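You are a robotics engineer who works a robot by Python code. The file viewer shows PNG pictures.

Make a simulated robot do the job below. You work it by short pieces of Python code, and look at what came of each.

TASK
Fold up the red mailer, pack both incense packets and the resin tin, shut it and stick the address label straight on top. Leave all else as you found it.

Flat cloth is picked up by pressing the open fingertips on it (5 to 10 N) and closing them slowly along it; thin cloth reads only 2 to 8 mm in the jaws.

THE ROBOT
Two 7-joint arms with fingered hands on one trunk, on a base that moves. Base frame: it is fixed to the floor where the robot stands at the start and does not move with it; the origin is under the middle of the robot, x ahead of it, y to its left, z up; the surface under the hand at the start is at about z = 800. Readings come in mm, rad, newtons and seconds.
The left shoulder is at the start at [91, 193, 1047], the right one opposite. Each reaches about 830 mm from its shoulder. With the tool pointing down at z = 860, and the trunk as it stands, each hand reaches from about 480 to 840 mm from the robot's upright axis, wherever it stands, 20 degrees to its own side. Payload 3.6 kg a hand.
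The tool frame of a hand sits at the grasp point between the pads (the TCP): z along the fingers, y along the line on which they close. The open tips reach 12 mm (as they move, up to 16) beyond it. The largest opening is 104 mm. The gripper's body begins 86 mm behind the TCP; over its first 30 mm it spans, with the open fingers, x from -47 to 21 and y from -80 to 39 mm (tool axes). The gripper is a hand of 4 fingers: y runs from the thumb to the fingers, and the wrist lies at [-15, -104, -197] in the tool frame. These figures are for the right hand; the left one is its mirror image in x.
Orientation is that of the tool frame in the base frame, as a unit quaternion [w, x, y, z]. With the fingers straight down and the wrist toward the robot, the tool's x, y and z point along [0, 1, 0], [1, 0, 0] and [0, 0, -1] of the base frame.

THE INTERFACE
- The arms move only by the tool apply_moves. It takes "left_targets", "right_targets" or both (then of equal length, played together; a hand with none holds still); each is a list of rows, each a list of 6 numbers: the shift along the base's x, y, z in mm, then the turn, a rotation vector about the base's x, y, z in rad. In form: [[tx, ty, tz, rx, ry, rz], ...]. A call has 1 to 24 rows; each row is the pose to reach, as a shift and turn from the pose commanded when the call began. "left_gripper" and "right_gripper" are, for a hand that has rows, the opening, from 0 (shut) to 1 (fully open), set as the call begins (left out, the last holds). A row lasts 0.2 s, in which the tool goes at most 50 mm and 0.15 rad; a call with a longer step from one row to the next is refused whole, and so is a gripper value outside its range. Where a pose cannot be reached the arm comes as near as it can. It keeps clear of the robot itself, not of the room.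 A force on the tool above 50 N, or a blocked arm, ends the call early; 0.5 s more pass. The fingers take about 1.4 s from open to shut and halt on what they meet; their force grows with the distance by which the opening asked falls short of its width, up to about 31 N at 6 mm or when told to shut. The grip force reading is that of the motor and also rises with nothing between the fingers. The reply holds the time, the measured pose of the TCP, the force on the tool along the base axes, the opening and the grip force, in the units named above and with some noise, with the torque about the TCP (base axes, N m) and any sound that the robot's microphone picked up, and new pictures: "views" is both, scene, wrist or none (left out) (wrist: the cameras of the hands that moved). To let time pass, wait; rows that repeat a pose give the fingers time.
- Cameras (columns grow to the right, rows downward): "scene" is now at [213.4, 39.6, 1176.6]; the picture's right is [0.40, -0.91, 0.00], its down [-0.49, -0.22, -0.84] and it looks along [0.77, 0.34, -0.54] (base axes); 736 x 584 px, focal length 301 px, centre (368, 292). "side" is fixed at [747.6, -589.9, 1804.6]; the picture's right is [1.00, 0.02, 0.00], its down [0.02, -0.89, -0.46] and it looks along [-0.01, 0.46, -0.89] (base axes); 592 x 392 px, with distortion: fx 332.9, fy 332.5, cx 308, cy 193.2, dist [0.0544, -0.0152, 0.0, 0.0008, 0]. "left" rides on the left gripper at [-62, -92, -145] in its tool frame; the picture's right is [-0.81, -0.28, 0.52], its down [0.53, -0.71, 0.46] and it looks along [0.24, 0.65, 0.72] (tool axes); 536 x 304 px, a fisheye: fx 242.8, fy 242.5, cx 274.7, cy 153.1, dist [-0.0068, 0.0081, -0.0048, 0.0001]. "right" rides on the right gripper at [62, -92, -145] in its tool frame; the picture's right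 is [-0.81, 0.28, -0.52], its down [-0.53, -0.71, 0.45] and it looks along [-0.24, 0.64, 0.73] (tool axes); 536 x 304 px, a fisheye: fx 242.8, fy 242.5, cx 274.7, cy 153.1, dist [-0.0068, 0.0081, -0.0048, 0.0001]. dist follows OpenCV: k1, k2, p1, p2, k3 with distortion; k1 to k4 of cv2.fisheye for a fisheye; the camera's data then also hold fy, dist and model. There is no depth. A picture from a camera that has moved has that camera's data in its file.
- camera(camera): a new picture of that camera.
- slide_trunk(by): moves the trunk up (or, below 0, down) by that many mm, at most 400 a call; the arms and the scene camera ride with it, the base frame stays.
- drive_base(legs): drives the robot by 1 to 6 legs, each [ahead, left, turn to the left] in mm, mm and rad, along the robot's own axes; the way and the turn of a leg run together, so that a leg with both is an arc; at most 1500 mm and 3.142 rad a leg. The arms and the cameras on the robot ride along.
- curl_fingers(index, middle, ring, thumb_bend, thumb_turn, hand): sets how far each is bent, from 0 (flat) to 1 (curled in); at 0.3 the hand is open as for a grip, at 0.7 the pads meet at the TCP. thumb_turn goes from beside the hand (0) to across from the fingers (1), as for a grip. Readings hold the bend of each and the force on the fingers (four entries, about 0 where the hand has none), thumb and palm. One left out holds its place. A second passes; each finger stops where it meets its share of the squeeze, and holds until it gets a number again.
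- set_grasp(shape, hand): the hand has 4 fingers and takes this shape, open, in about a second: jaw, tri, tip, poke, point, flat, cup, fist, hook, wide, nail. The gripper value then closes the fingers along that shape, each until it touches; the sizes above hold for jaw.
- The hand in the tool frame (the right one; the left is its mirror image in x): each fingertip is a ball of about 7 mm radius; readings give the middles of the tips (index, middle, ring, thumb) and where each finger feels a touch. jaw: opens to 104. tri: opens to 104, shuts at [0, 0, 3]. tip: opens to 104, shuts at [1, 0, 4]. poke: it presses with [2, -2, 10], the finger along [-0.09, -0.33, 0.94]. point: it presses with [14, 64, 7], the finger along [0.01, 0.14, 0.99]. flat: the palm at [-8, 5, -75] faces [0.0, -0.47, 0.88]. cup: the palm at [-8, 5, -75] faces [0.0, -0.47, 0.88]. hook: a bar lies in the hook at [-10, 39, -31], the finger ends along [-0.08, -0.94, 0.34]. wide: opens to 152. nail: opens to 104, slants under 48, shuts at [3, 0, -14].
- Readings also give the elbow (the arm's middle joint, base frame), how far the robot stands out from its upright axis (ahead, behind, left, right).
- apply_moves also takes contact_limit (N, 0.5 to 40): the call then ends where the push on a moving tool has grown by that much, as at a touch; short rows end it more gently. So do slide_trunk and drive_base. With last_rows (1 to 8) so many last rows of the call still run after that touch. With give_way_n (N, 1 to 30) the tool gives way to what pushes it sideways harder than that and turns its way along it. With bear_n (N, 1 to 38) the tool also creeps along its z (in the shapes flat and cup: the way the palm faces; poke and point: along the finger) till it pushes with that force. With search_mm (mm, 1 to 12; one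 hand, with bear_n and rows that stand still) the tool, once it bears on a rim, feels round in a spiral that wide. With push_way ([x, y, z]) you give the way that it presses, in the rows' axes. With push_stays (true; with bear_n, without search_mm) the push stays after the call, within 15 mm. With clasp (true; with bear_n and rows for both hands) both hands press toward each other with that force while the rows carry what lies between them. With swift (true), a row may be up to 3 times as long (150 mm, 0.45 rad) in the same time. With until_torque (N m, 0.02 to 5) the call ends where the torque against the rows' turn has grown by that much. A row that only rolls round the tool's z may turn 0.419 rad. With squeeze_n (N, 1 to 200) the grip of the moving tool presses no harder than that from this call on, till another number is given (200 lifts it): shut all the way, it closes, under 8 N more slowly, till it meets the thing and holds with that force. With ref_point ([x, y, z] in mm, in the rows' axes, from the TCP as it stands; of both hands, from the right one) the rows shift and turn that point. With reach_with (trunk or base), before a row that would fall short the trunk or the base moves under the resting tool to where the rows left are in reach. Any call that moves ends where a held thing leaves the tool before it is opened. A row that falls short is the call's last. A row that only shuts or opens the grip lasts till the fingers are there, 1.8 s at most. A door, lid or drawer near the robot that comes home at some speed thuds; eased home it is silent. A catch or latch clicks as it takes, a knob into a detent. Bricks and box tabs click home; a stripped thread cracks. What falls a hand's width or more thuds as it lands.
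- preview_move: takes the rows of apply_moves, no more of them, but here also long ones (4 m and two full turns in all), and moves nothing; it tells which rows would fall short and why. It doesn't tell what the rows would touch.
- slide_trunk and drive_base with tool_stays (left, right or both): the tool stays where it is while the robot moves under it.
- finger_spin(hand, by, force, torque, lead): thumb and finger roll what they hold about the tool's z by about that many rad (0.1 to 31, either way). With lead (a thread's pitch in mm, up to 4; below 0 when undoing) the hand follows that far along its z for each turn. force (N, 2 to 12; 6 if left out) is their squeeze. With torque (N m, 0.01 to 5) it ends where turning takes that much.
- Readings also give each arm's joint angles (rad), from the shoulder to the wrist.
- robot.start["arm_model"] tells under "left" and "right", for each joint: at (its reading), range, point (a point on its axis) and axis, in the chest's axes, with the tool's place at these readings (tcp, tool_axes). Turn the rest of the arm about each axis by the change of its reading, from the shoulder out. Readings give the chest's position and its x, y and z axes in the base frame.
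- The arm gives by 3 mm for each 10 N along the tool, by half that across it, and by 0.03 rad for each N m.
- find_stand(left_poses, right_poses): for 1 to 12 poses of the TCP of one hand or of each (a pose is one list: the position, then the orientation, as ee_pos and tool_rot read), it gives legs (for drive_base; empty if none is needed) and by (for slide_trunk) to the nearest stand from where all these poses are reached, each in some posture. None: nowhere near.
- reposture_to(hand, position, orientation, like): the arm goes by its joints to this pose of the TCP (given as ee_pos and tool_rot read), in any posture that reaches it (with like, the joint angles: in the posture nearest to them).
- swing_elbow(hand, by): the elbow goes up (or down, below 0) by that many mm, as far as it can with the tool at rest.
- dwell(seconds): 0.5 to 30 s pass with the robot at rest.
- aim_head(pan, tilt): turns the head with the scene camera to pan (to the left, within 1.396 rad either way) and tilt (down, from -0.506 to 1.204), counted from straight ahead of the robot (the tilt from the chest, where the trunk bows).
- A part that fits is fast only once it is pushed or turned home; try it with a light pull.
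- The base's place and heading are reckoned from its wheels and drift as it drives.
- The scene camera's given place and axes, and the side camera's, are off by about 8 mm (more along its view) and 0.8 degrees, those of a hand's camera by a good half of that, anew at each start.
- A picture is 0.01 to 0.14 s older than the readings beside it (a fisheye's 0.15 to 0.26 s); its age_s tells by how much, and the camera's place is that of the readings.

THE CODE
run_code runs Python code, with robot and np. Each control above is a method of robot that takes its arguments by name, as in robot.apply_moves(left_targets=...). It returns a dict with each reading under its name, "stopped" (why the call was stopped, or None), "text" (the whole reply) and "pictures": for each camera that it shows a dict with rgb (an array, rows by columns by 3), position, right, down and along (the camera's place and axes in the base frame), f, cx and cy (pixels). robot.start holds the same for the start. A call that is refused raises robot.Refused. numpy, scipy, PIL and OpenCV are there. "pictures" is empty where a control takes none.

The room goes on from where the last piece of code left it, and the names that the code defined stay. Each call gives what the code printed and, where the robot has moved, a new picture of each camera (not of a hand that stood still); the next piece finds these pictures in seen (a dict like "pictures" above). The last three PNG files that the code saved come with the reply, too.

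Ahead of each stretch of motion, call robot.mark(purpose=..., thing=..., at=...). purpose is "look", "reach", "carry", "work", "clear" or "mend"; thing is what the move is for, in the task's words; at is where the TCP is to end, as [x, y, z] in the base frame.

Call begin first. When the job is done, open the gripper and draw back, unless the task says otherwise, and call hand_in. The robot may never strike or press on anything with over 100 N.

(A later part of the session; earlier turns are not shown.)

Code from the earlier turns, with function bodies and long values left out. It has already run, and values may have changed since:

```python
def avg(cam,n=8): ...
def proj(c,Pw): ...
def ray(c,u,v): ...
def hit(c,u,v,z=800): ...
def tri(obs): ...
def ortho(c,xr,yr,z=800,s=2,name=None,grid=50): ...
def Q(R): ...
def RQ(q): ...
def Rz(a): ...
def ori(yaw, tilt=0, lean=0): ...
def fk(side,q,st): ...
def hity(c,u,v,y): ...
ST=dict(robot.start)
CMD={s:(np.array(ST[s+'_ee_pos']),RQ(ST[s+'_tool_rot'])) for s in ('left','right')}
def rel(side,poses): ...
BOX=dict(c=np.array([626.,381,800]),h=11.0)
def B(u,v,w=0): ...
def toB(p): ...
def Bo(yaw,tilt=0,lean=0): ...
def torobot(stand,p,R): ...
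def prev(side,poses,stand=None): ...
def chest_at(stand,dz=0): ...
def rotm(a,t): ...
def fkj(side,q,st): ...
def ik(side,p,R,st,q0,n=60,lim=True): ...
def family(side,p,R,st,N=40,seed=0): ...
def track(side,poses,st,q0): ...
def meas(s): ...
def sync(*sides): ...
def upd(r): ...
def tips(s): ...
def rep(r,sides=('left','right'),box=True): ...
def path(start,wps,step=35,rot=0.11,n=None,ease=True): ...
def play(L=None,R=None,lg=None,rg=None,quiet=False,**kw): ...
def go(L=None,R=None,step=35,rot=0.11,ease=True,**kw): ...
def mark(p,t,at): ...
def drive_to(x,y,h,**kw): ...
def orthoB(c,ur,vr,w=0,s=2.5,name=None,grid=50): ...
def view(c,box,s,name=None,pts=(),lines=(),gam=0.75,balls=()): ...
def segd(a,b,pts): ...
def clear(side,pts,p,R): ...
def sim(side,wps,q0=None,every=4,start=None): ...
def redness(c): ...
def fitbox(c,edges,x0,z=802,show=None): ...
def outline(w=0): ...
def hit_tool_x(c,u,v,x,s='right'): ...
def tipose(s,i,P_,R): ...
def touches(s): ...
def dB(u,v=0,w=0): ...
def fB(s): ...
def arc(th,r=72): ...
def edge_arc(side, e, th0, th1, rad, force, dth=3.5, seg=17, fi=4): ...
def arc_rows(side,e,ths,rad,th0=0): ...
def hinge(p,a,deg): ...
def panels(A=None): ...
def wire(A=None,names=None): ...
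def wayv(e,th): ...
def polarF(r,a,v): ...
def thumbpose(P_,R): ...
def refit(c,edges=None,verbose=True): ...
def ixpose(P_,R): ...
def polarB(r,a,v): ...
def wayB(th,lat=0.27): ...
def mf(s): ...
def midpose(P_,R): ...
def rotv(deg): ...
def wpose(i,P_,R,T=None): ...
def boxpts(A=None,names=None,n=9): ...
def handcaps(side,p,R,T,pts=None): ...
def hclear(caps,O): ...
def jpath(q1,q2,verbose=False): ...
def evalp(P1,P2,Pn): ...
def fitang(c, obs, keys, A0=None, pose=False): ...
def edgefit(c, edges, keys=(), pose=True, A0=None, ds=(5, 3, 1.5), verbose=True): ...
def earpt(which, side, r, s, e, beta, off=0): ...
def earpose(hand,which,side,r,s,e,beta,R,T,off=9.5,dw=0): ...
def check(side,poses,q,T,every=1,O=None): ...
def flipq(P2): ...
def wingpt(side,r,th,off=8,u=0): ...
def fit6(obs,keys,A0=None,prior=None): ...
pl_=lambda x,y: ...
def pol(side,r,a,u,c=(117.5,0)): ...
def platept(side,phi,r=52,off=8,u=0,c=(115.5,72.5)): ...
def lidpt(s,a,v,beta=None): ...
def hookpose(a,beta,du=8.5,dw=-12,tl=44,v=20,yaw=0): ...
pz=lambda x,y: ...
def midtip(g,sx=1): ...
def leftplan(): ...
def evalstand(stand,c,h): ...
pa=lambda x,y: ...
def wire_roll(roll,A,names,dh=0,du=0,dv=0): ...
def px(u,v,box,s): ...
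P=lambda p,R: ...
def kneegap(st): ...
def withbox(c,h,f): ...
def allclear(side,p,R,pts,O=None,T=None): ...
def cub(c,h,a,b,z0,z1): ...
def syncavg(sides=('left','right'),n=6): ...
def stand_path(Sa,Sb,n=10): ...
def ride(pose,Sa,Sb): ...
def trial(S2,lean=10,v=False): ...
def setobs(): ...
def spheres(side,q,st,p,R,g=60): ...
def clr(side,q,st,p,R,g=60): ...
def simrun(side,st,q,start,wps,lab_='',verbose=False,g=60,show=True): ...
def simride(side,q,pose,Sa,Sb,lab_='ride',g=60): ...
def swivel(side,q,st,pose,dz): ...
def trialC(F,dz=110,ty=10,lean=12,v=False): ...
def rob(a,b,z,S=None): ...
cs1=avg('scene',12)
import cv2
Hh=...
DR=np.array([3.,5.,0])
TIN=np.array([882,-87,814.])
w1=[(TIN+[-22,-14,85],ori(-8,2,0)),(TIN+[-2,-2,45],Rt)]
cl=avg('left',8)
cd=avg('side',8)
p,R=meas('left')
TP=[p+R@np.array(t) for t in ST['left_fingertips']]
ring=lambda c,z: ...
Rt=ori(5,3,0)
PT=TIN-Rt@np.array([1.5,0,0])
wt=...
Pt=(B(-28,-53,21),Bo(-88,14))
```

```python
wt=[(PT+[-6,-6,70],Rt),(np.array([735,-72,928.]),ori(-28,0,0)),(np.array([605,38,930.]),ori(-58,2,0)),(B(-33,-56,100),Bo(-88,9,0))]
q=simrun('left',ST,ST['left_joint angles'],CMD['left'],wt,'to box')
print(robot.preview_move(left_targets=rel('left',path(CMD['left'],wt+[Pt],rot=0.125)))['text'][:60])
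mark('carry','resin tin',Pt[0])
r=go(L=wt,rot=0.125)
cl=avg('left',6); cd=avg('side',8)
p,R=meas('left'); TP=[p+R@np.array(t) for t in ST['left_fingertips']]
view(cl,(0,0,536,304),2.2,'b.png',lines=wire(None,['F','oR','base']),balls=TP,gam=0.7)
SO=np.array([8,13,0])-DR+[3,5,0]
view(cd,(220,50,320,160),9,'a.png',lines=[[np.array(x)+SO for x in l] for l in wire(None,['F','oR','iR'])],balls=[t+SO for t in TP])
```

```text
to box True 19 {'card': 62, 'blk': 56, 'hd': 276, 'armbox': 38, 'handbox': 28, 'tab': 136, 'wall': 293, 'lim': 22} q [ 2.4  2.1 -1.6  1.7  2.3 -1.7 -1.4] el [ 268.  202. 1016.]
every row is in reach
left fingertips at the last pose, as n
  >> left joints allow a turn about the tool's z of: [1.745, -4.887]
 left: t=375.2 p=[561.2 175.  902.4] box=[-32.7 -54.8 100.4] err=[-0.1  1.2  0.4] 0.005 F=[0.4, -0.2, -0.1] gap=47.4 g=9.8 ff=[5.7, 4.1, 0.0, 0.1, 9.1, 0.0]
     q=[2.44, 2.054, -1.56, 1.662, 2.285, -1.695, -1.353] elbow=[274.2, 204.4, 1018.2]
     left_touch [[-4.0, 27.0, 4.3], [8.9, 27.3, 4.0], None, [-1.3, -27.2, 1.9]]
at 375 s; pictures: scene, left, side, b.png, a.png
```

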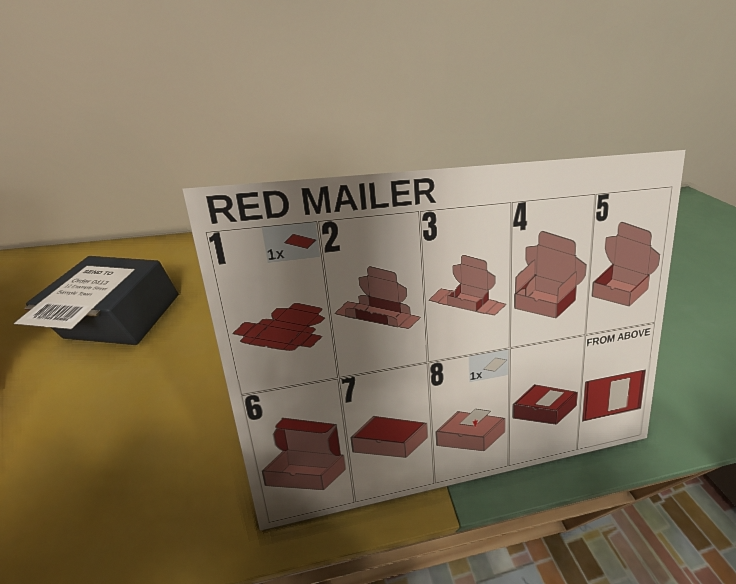

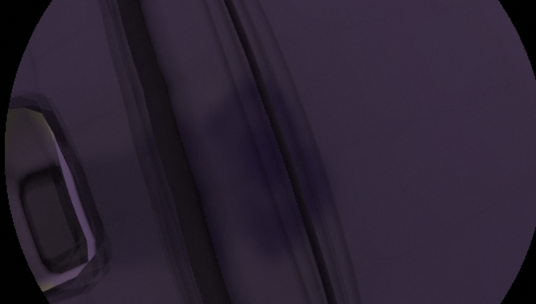

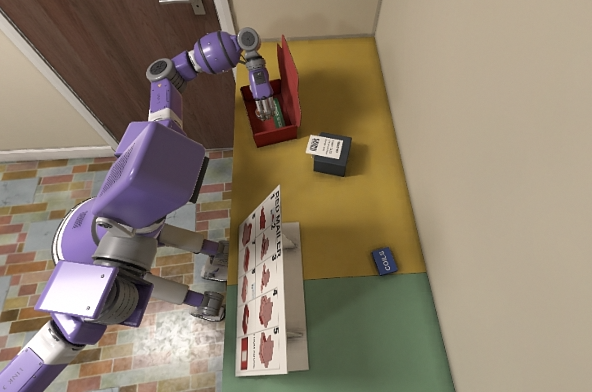

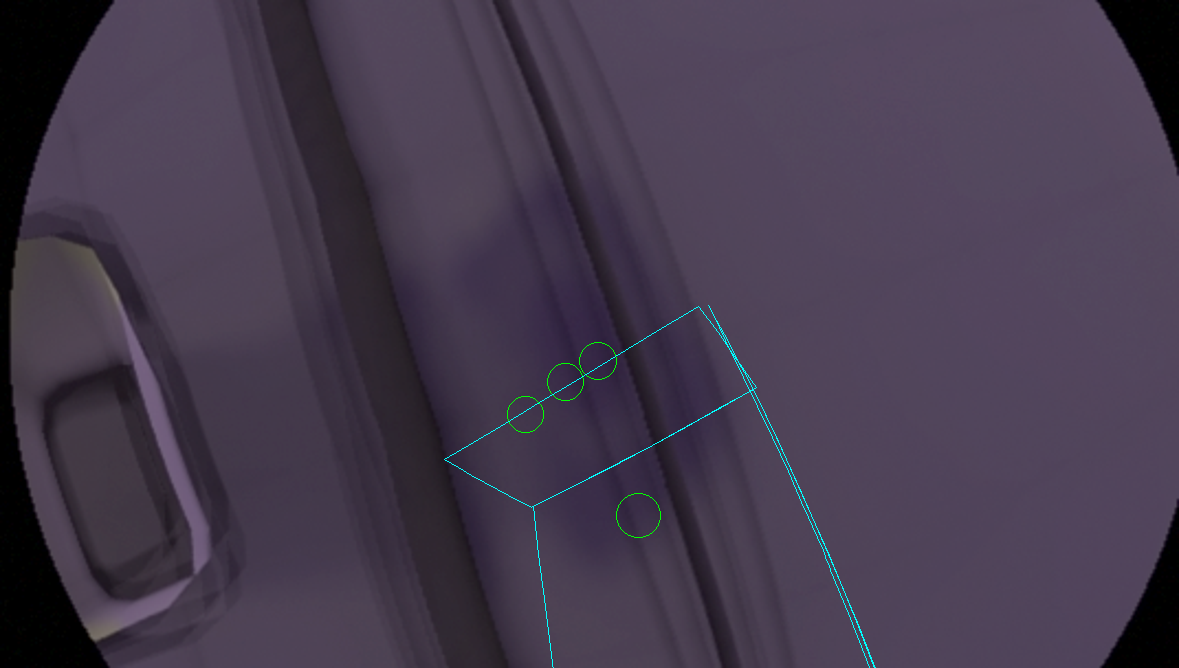

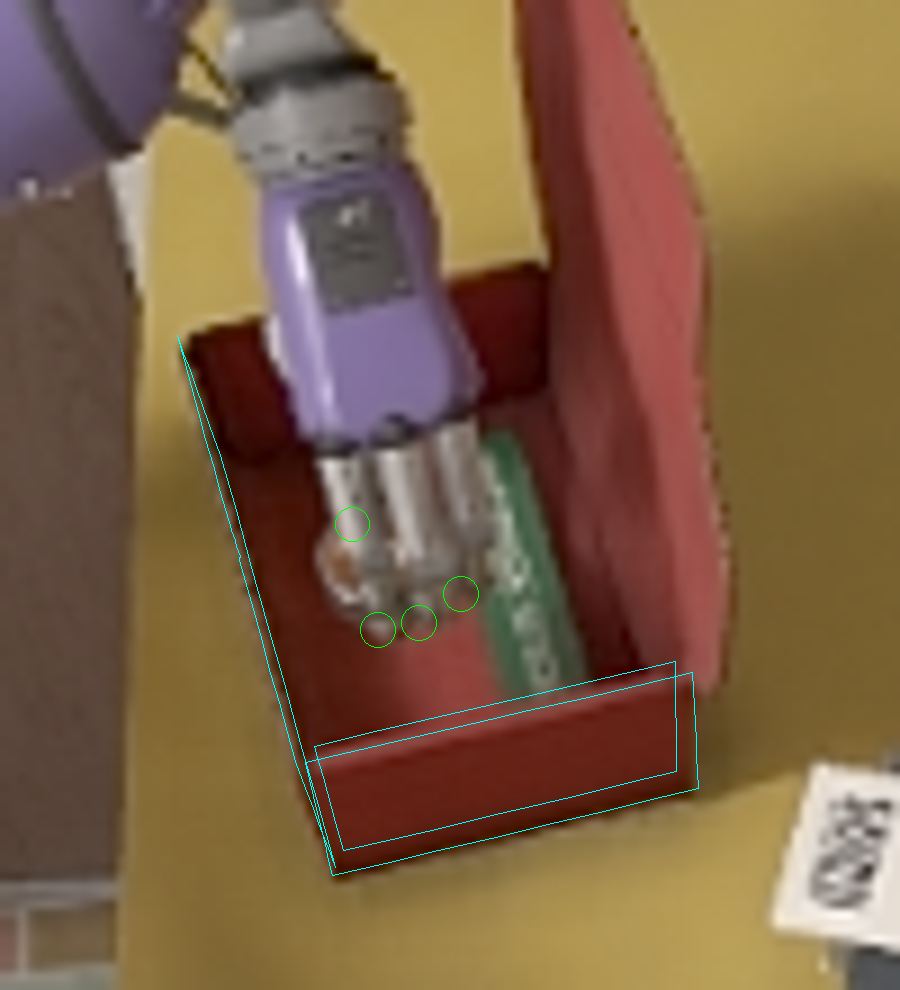

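```python
Pt=(B(-30,-51,21),Bo(-88,14))
r=go(L=[(B(-31,-52,60),Bo(-88,13)),Pt],step=18,rot=0.08)
if np.linalg.norm(ST['left_contact_force'])<8:
    mark('clear','resin tin',B(-35,-55,105))
    p0,R_=CMD['left']
    r=play(L=[(p0,R_),(p0+dB(0,0.5,1),R_)]+path((p0+dB(0,0.5,1),R_),[(B(-31,-48,60),Bo(-88,13)),(B(-36,-56,106),Bo(-88,8))],step=25),lg=62/152)
cd=avg('side',8)
view(cd,(220,50,320,160),9,'a.png',lines=[[np.array(x)+SO for x in l] for l in wire(None,['F','oR','iR'])])
# coils, from the hand pictures taken at the tin
```

```text
>> left joints allow a turn about the tool's z of: [1.745, -1.571]
 left: t=376.9 p=[564.7 180.8 822.6] box=[-27.6 -50.3  20.6] err=[ 2.1  1.4 -0.4] 0.005 F=[-0.8, 0.0, 4.3] gap=47.6 g=9.9 ff=[5.8, 4.4, 0.0, 0.1, 13.5, 0.0]
     q=[2.508, 2.073, -1.873, 1.573, 2.304, -1.564, -1.59] elbow=[268.4, 200.5, 998.1]
     left_touch [[-3.6, 27.5, 4.1], [8.6, 27.0, 3.3], None, [-1.4, -29.2, 4.7]]
  >> left joints allow a turn about the tool's z of: [1.92, -4.887]
 left: t=379.4 p=[559.5 173.5 909. ] box=[-34.8 -55.7 107. ] err=[1.1 0.7 1. ] 0.003 F=[-0.1, 0.1, -0.2] gap=62.0 g=0.0 ff=[0.1, 0.0, 0.0, 0.0, 0.0, 0.0]
     q=[2.443, 2.065, -1.536, 1.689, 2.271, -1.703, -1.326] elbow=[263.0, 201.4, 1017.0]
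at 379 s; pictures: scene, left, side, a.png
```

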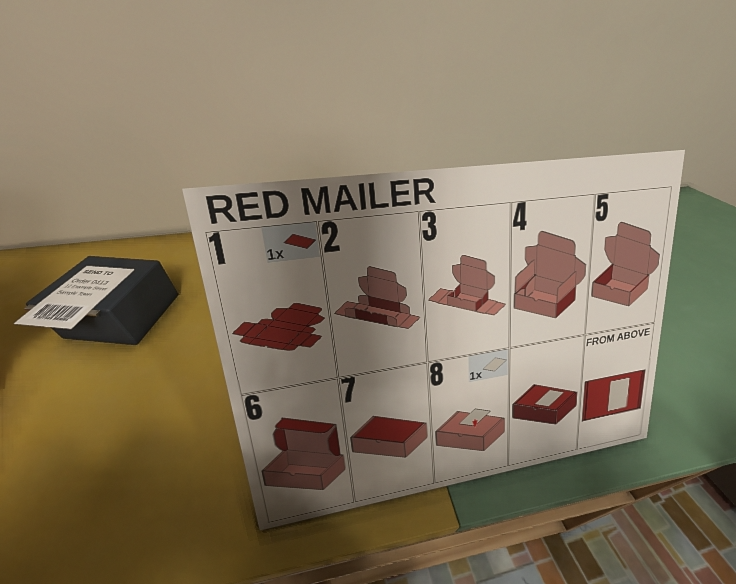

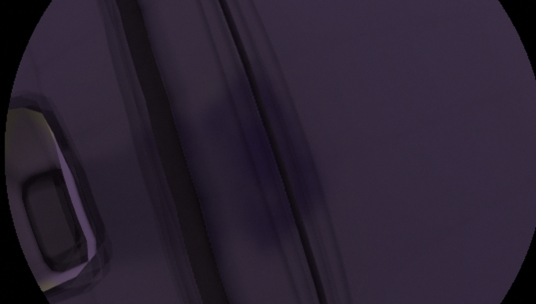

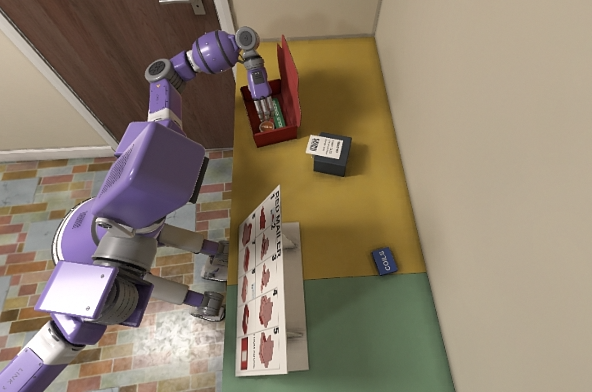

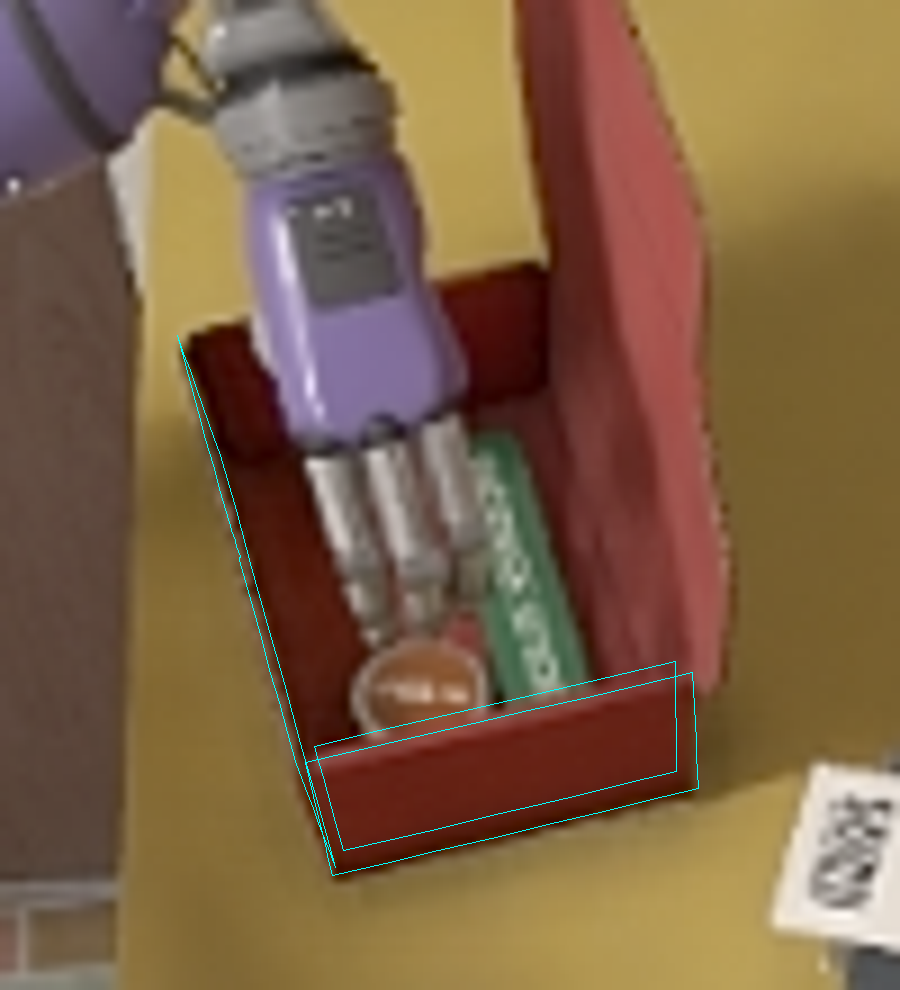

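```python
CO=np.array([964,-316,814.]); Rc=ori(-74,2,12)
way=[(np.array([605,38,930.]),ori(-70,4,2)),(np.array([710,-70,932.]),ori(-72,2,5)),(np.array([855,-200,915.]),ori(-74,2,11)),(CO+[-10,6,42],Rc)]
q=simrun('left',ST,ST['left_joint angles'],CMD['left'],way+[(CO,Rc)],'to coils',g=100)
t_=robot.preview_move(left_targets=rel('left',path(CMD['left'],way+[(CO,Rc)],step=40,rot=0.125)))['text']; print(t_[:100])
if 'every row' in t_ and simrun.w['card']>45 and simrun.w['armbox']>25:
    mark('reach','incense coils packet',CO)
    r=go(L=way,step=38,rot=0.125,lg=100/152)
cl=avg('left',6); cd=avg('side',8)
p,R=meas('left'); TP=[p+R@np.array(t) for t in ST['left_fingertips']]
view(cl,(150,60,400,304),4,'b.png',lines=cub(CO,16,54,72,800,815),balls=TP,gam=0.7)
SO2=np.array([7.5,15,0])
view(cd,(350,220,420,290),13,'a.png',lines=[[np.array(x)+SO2 for x in l] for l in cub(CO,16,54,72,800,815)[:1]],balls=[t+SO2 for t in TP])
```

```text
to coils True 23 {'card': 80, 'blk': 56, 'hd': 293, 'armbox': 54, 'handbox': 38, 'tab': 112, 'wall': 311, 'lim': 35} q [ 2.1  0.3 -1.5  0.8  1.8 -0.9 -0.8] el [ 661.  -67. 1021.]
every row is in reach
left fingertips at the last pose, as now bent (base frame): [[970.0, -354.0, 8
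  >> left joints allow a turn about the tool's z of: [0.349, -2.443]
 left: t=383.8 p=[ 953.1 -309.1  855.7] box=[ 193.7 -635.    53.7] err=[-0.9  0.9 -0.3] 0.010 F=[-0.5, 0.3, -0.2] gap=94.6 g=0.1 ff=[0.0, 0.0, 0.0, 0.0, 0.1, 0.1]
     q=[2.19, 0.379, -1.546, 0.941, 1.84, -0.937, -0.764] elbow=[658.7, -53.3, 1044.6]
at 384 s; pictures: scene, left, side, b.png, a.png
```

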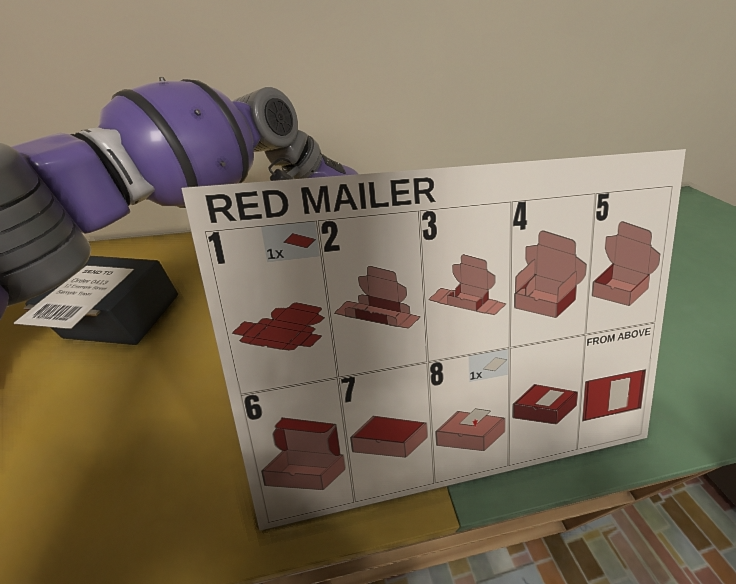

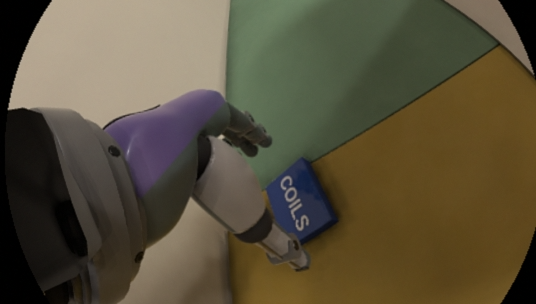

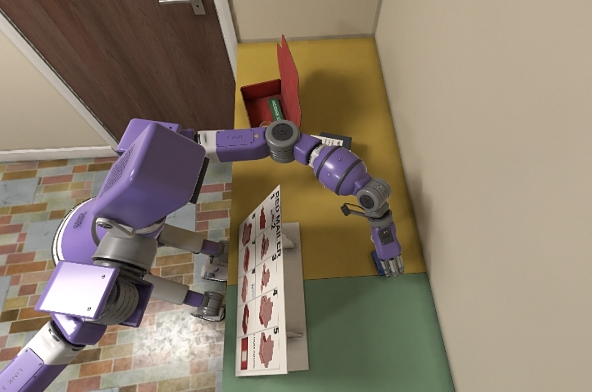

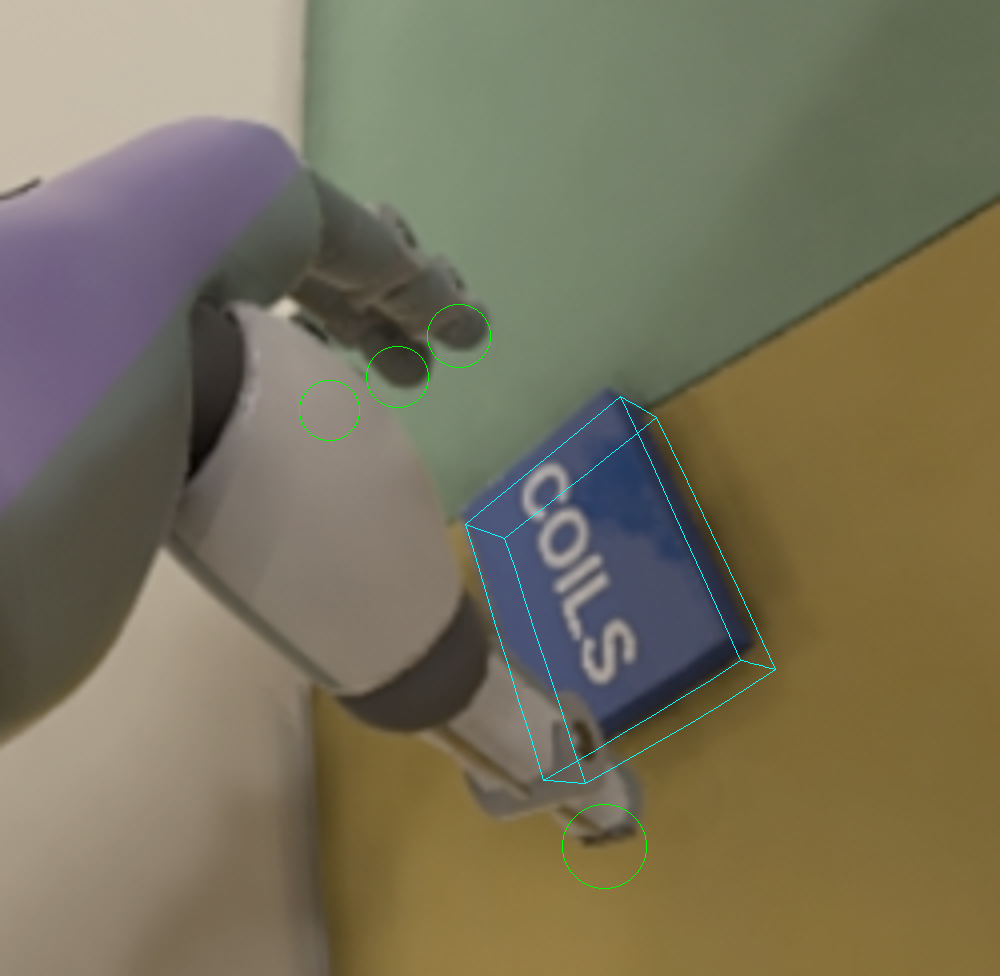

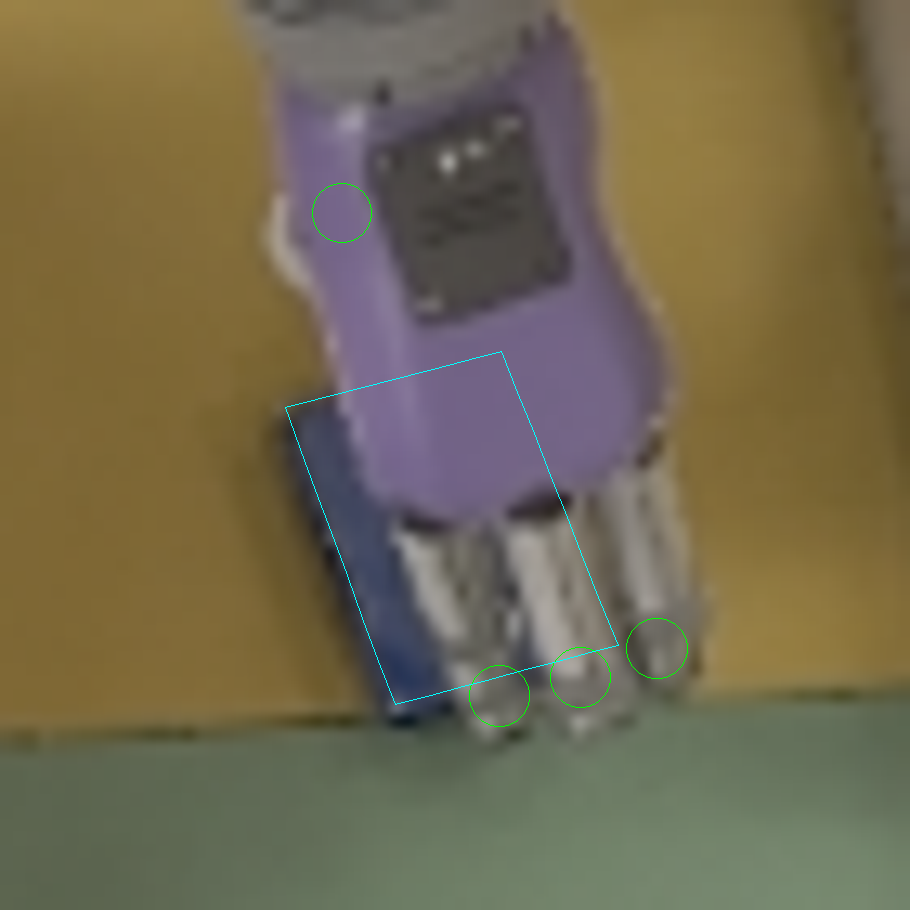

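```python
CO=np.array([964,-318,813.5]); Rc=ori(-74,0.5,8)
q=simrun('left',ST,ST['left_joint angles'],CMD['left'],[(CO,Rc)],'down',g=100)
r=go(L=[(CO,Rc)],step=15)
r=play(L=[(CO,Rc)]*2,lg=0,squeeze_n=10)
print(ST['left_fingertips'])
cl=avg('left',4); view(cl,(150,60,400,304),3.5,'b.png',gam=0.7)
```

```text
down True 2 {'card': 55, 'blk': 111, 'hd': 649, 'armbox': 129, 'handbox': 336, 'tab': 115, 'wall': 675, 'lim': 64} q [ 2.1  0.2 -1.5  0.7  1.9 -1.  -0.9] el [ 663.  -93. 1022.]
  >> left joints allow a turn about the tool's z of: [0.0, -2.269]
 left: t=385.0 p=[ 965.6 -316.3  813. ] box=[ 203.4 -645.7   11. ] err=[ 1.6  1.7 -0.5] 0.007 F=[0.6, -1.0, -0.6] gap=94.6 g=0.1 ff=[0.0, 0.1, 0.0, 0.0, 0.0, 0.1]
     q=[2.112, 0.225, -1.491, 0.63, 1.892, -1.009, -0.937] elbow=[659.7, -98.4, 1021.3]
  >> left joints allow a turn about the tool's z of: [0.0, -2.269]
 left: t=386.7 p=[ 965.7 -316.3  813.5] box=[ 203.5 -645.7   11.5] err=[1.7 1.7 0. ] 0.006 F=[-0.1, 0.4, 0.4] gap=70.4 g=10.1 ff=[6.0, 2.7, 1.2, 0.1, 10.0, 0.0]
     q=[2.114, 0.229, -1.491, 0.635, 1.89, -1.005, -0.934] elbow=[663.6, -94.9, 1022.5]
     left_mean force [-0.02, 0.07, 0.05]
     left_touch [[-5.7, 38.2, 3.7], [11.9, 38.1, 4.7], [27.0, 37.9, 4.2], [0.2, -35.9, 3.0]]
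[[-6.1, 43.7, 4.3], [10.8, 43.4, 3.0], [28.6, 41.0, 0.4], [1.1, -42.5, 3.1]]
at 387 s; pictures: scene, left, side, b.png
```

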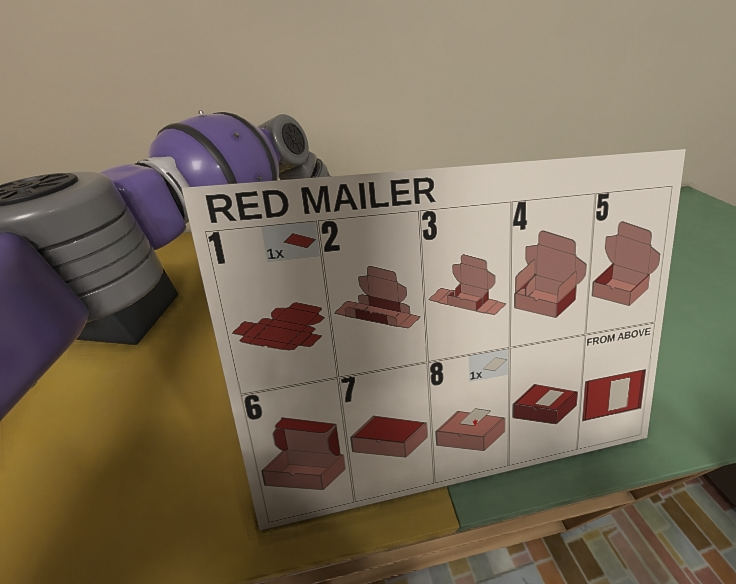

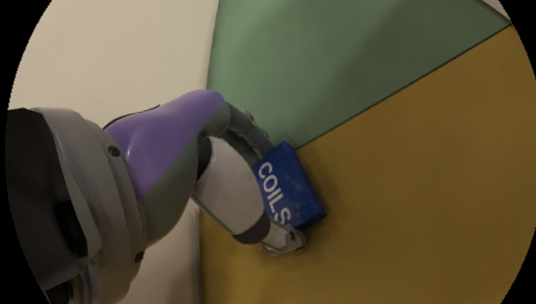

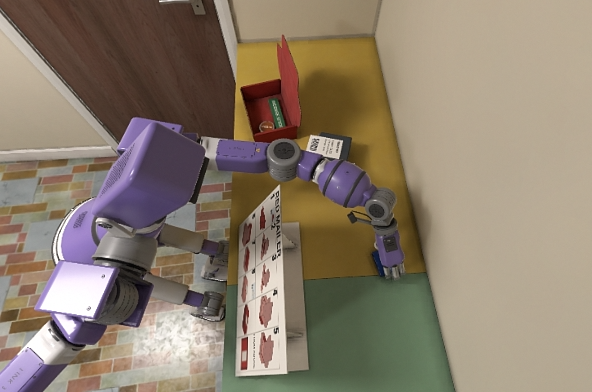

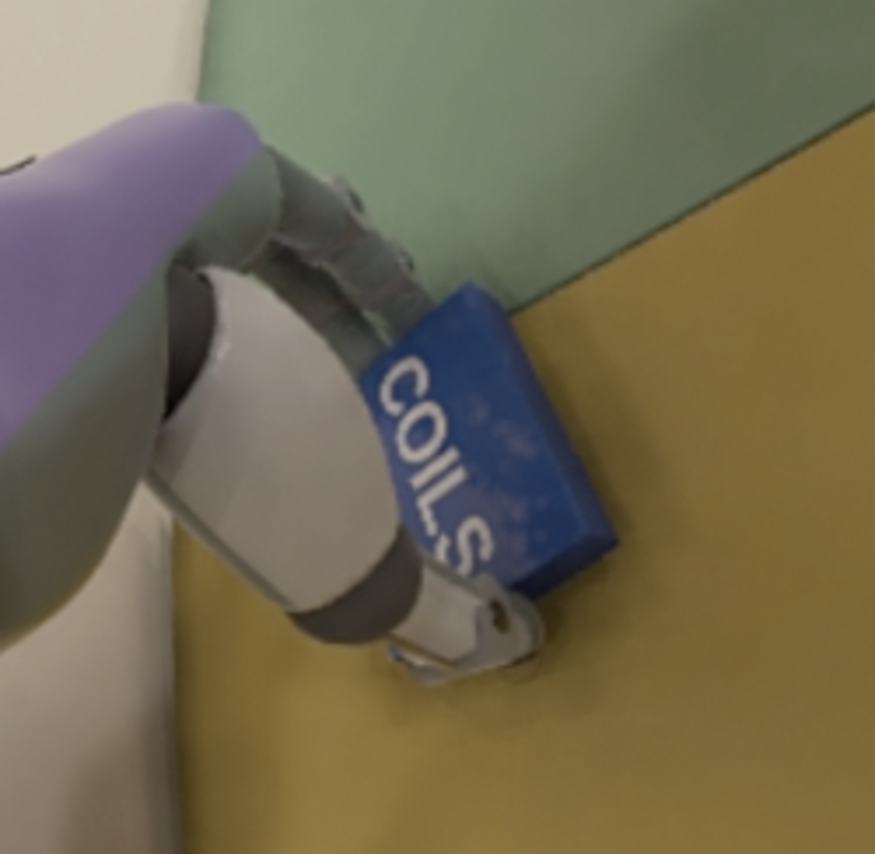

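```python
xf,yf,hf=ST['robot x, y, heading']; SF=(xf,yf,np.degrees(hf)); S3=(30,-30,20)
for tgt,yw in (((755,-150,935),-74),((740,-165,935),-80),((760,-170,935),-85)):
    RP=(np.array(tgt,float),ori(yw,3,6))
    wb=[(CO+[-8,5,45],Rc),(np.array([875,-225,905.]),ori(-74,1,8)),RP]
    q=simrun('left',ST,ST['left_joint angles'],CMD['left'],wb,'back',g=72)
    P0=simride('left',q,RP,SF,S3,g=72)
    st=chest_at(S3)
    simrun('left',st,q,P0,[(B(-38,32,105),Bo(-90,-4,8)),(B(-30,30,16),Bo(-90,-7,8))],'  place',g=72)
simride('right',ST['right_joint angles'],meas('right'),SF,S3); print([round(kneegap(s)) for s in stand_path(SF,S3)])
```

```text
back True 11 {'card': 61, 'blk': 115, 'hd': 434, 'armbox': 62, 'handbox': 159, 'tab': 138, 'wall': 434, 'lim': 55} q [ 2.3  1.2 -1.5  2.   1.9 -1.1 -0.5] el [ 521.  162. 1067.]
ride {'card': 94, 'blk': 54, 'hd': 71, 'armbox': 53, 'handbox': 36, 'tab': 192, 'wall': 70, 'lim': 55} tcp [433. 327. 935.] el [  80.  491. 1072.]
  place True 8 {'card': 380, 'blk': 162, 'hd': 66, 'armbox': 59, 'handbox': 17, 'tab': 127, 'wall': 77, 'lim': 63} q [ 2.2  0.7 -1.6  1.5  1.9 -1.1 -0.9] el [ 232.  433. 1037.]
back True 11 {'card': 61, 'blk': 119, 'hd': 439, 'armbox': 63, 'handbox': 168, 'tab': 139, 'wall': 438, 'lim': 53} q [ 2.3  1.2 -1.5  2.   2.  -1.1 -0.5] el [ 526.  158. 1066.]
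ride {'card': 73, 'blk': 61, 'hd': 71, 'armbox': 59, 'handbox': 47, 'tab': 192, 'wall': 71, 'lim': 53} tcp [427. 307. 935.] el [  86.  490. 1071.]
  place True 7 {'card': 380, 'blk': 162, 'hd': 65, 'armbox': 59, 'handbox': 17, 'tab': 127, 'wall': 81, 'lim': 64} q [ 2.1  0.7 -1.6  1.5  1.9 -1.1 -0.9] el [ 232.  433. 1037.]
back True 11 {'card': 61, 'blk': 119, 'hd': 460, 'armbox': 61, 'handbox': 172, 'tab': 137, 'wall': 453, 'lim': 65} q [ 2.3  1.1 -1.4  1.9  2.  -1.1 -0.7] el [ 545.  144. 1065.]
ride {'card': 86, 'blk': 53, 'hd': 67, 'armbox': 41, 'handbox': 46, 'tab': 191, 'wall': 77, 'lim': 65} tcp [447. 312. 935.] el [ 109.  487. 1070.]
  place True 7 {'card': 380, 'blk': 162, 'hd': 66, 'armbox': 59, 'handbox': 17, 'tab': 127, 'wall': 88, 'lim': 67} q [ 2.1  0.7 -1.6  1.5  1.9 -1.1 -0.9] el [ 232.  433. 1036.]
ride {'card': 45, 'blk': 367, 'hd': 817, 'armbox': 480, 'handbox': 369, 'tab': 148, 'wall': 843, 'lim': 40} tcp [ 422. -325.  828.] el [ 134. -492. 1039.]
[50, 68, 88, 109, 129, 142, 156, 172, 190, 210]
at 387 s; pictures: none, as the robot has not moved
```

```python
RP=(np.array([745,-162,935.]),ori(-80,3,6))
wb=[(CO+[-8,5,45],Rc),(np.array([875,-225,905.]),ori(-74,1,8)),RP]
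mark('carry','incense coils packet',B(-30,30,16))
r=go(L=wb,rot=0.125)
if ST['left_finger_gap']>60 and not r['stopped']:
    r=drive_to(*S3)
cs=avg('scene',10)
BOX['c']=BOX['c']-DR
view(cs,(0,0,736,584),1.6,'a.png',lines=wire(None,['F','Bk','lid','oR','dR','tuck']))
```

```text
>> left joints allow a turn about the tool's z of: [2.793, -3.316]
 left: t=389.5 p=[ 744.5 -161.1  934.2] box=[  39.9 -430.7  132.2] err=[-0.5  0.9 -0.8] 0.004 F=[0.4, 0.9, -0.3] gap=69.2 g=10.5 ff=[6.3, 2.9, 0.8, 0.0, 9.6, 0.1]
     q=[2.321, 1.182, -1.47, 1.96, 1.951, -1.096, -0.545] elbow=[527.8, 157.0, 1068.9]
     left_touch [[-6.1, 38.1, 3.8], [10.5, 38.1, 3.2], [27.2, 38.3, 4.9], [0.8, -35.8, 3.4]]
 left: t=392.6 p=[428.3 314.9 933.4] box=[-116.9  118.9  131.4] err=[0. 0. 0.] 0.000 F=[-0.5, -0.3, 0.0] gap=68.6 g=9.8 ff=[6.6, 3.0, 0.9, 0.0, 10.0, 0.0]
     q=[2.321, 1.183, -1.47, 1.962, 1.953, -1.096, -0.543] elbow=[86.1, 499.2, 1068.0]
     left_touch [[-6.3, 38.8, 3.7], [10.5, 37.4, 3.9], [25.2, 37.6, 6.5], [-0.2, -36.4, 3.3]]
 right: t=392.6 p=[ 418.6 -322.3  827.9] box=[-319.6 -485.3   25.9] err=[0. 0. 0.] 0.000 F=[1.5, -0.5, 0.0] gap=45.0 g=0.0 ff=[0.0, 0.0, 0.1, 0.0, 0.0, 0.1]
     q=[2.25, 2.159, -1.67, 2.103, 2.115, -1.29, -1.229] elbow=[133.8, -481.3, 1036.0]
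[29.4, -23.1, 0.348] [543.0, 288.0, 538.0, 592.0]
at 393 s; pictures: scene, right, left, side, a.png
```

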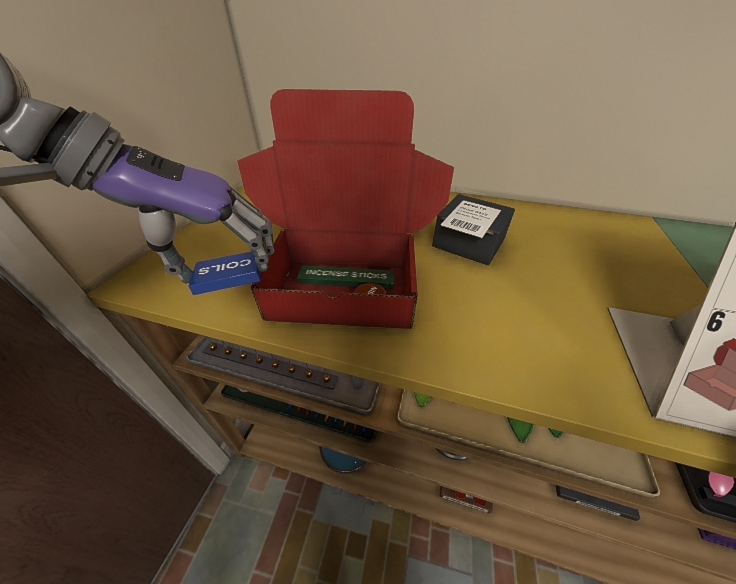

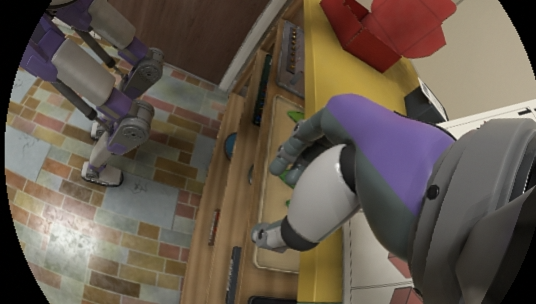

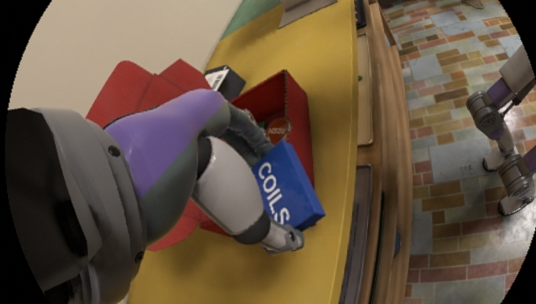

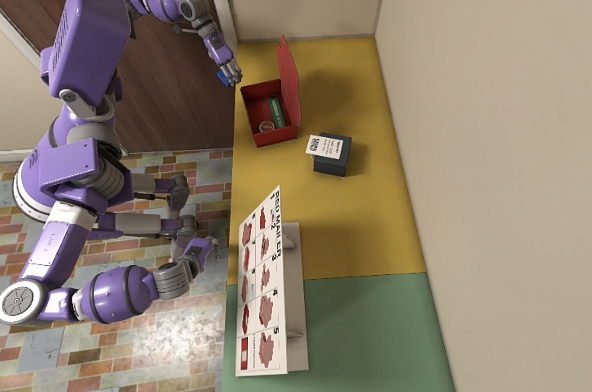

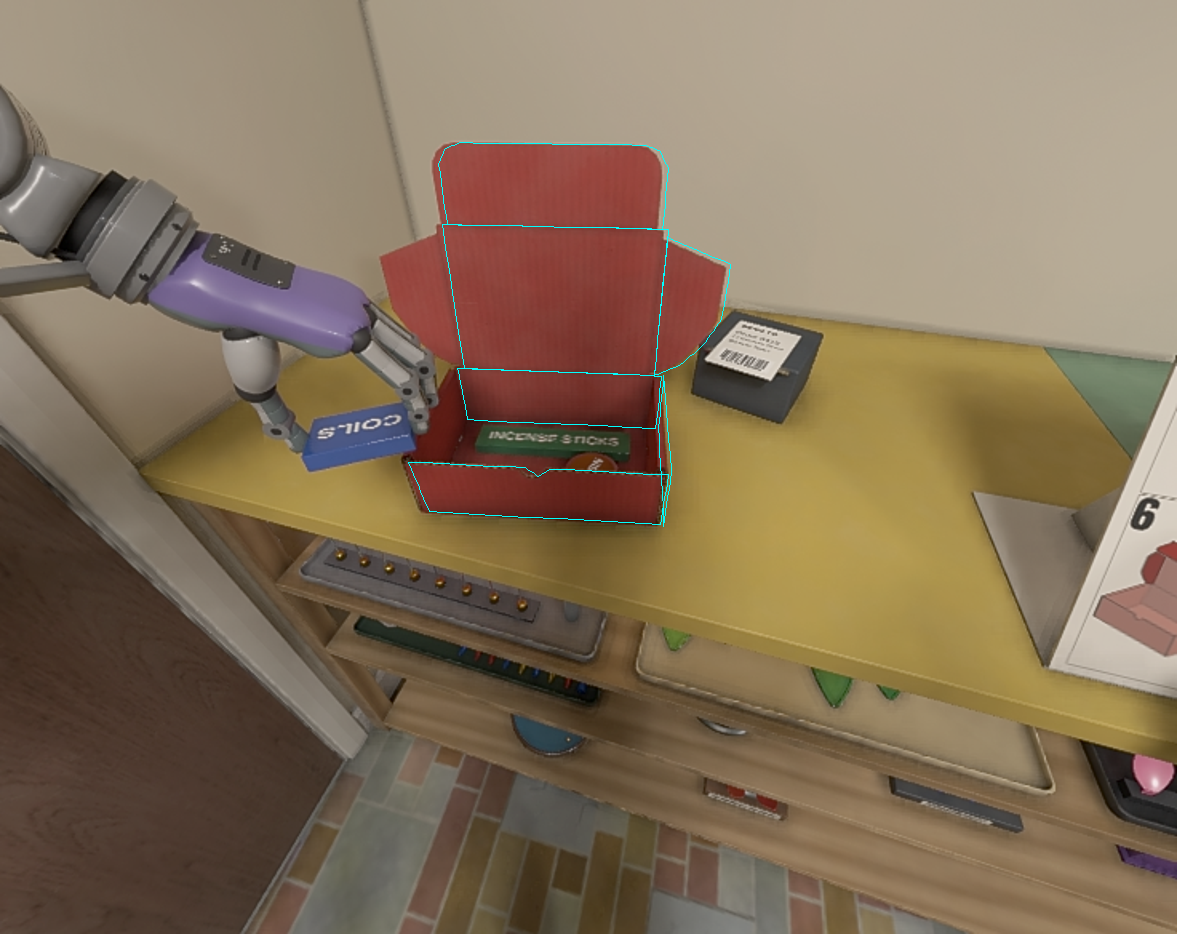

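```python
E9=[('base',0,1,0.15,0.9),('dL',5,6),('dL',4,5),('dR',3,4,0.5,0.95),('dR',4,5),('dR',5,6),('tuck',0,1),('tuck',3,4,0.1,0.9),('tuck',6,7),('oL',0,1),('oR',0,1)]
BOX['c']=BOX['c']+[0,4,0]
edgefit(cs,E9,keys=('Bk','lid'))
bx=(225,75,475,340)
ringb=lambda c,w:[B(c[0]+27*np.cos(a),c[1]+27*np.sin(a),w) for a in np.linspace(0,6.29,20)]
view(cs,bx,4.4,'a.png',lines=wire(None,['F','Bk','lid','oR','oL','dR','dL','tuck'])+[ringb((-28,-52),18)]+cub(B(28,-7,0),BOX['h'],32,165,803,817)[:1])
view(cs,(240,220,430,335),6.2,'b.png',gam=0.6)
```

```text
box [569.33 236.68 802.  ] 17.32 {'Bk': 91.0, 'lid': -8.9} [0.75 0.69 0.69 0.7  0.74 0.61 0.74 0.72 0.75 0.21 0.64]
at 393 s; pictures: a.png, b.png
```

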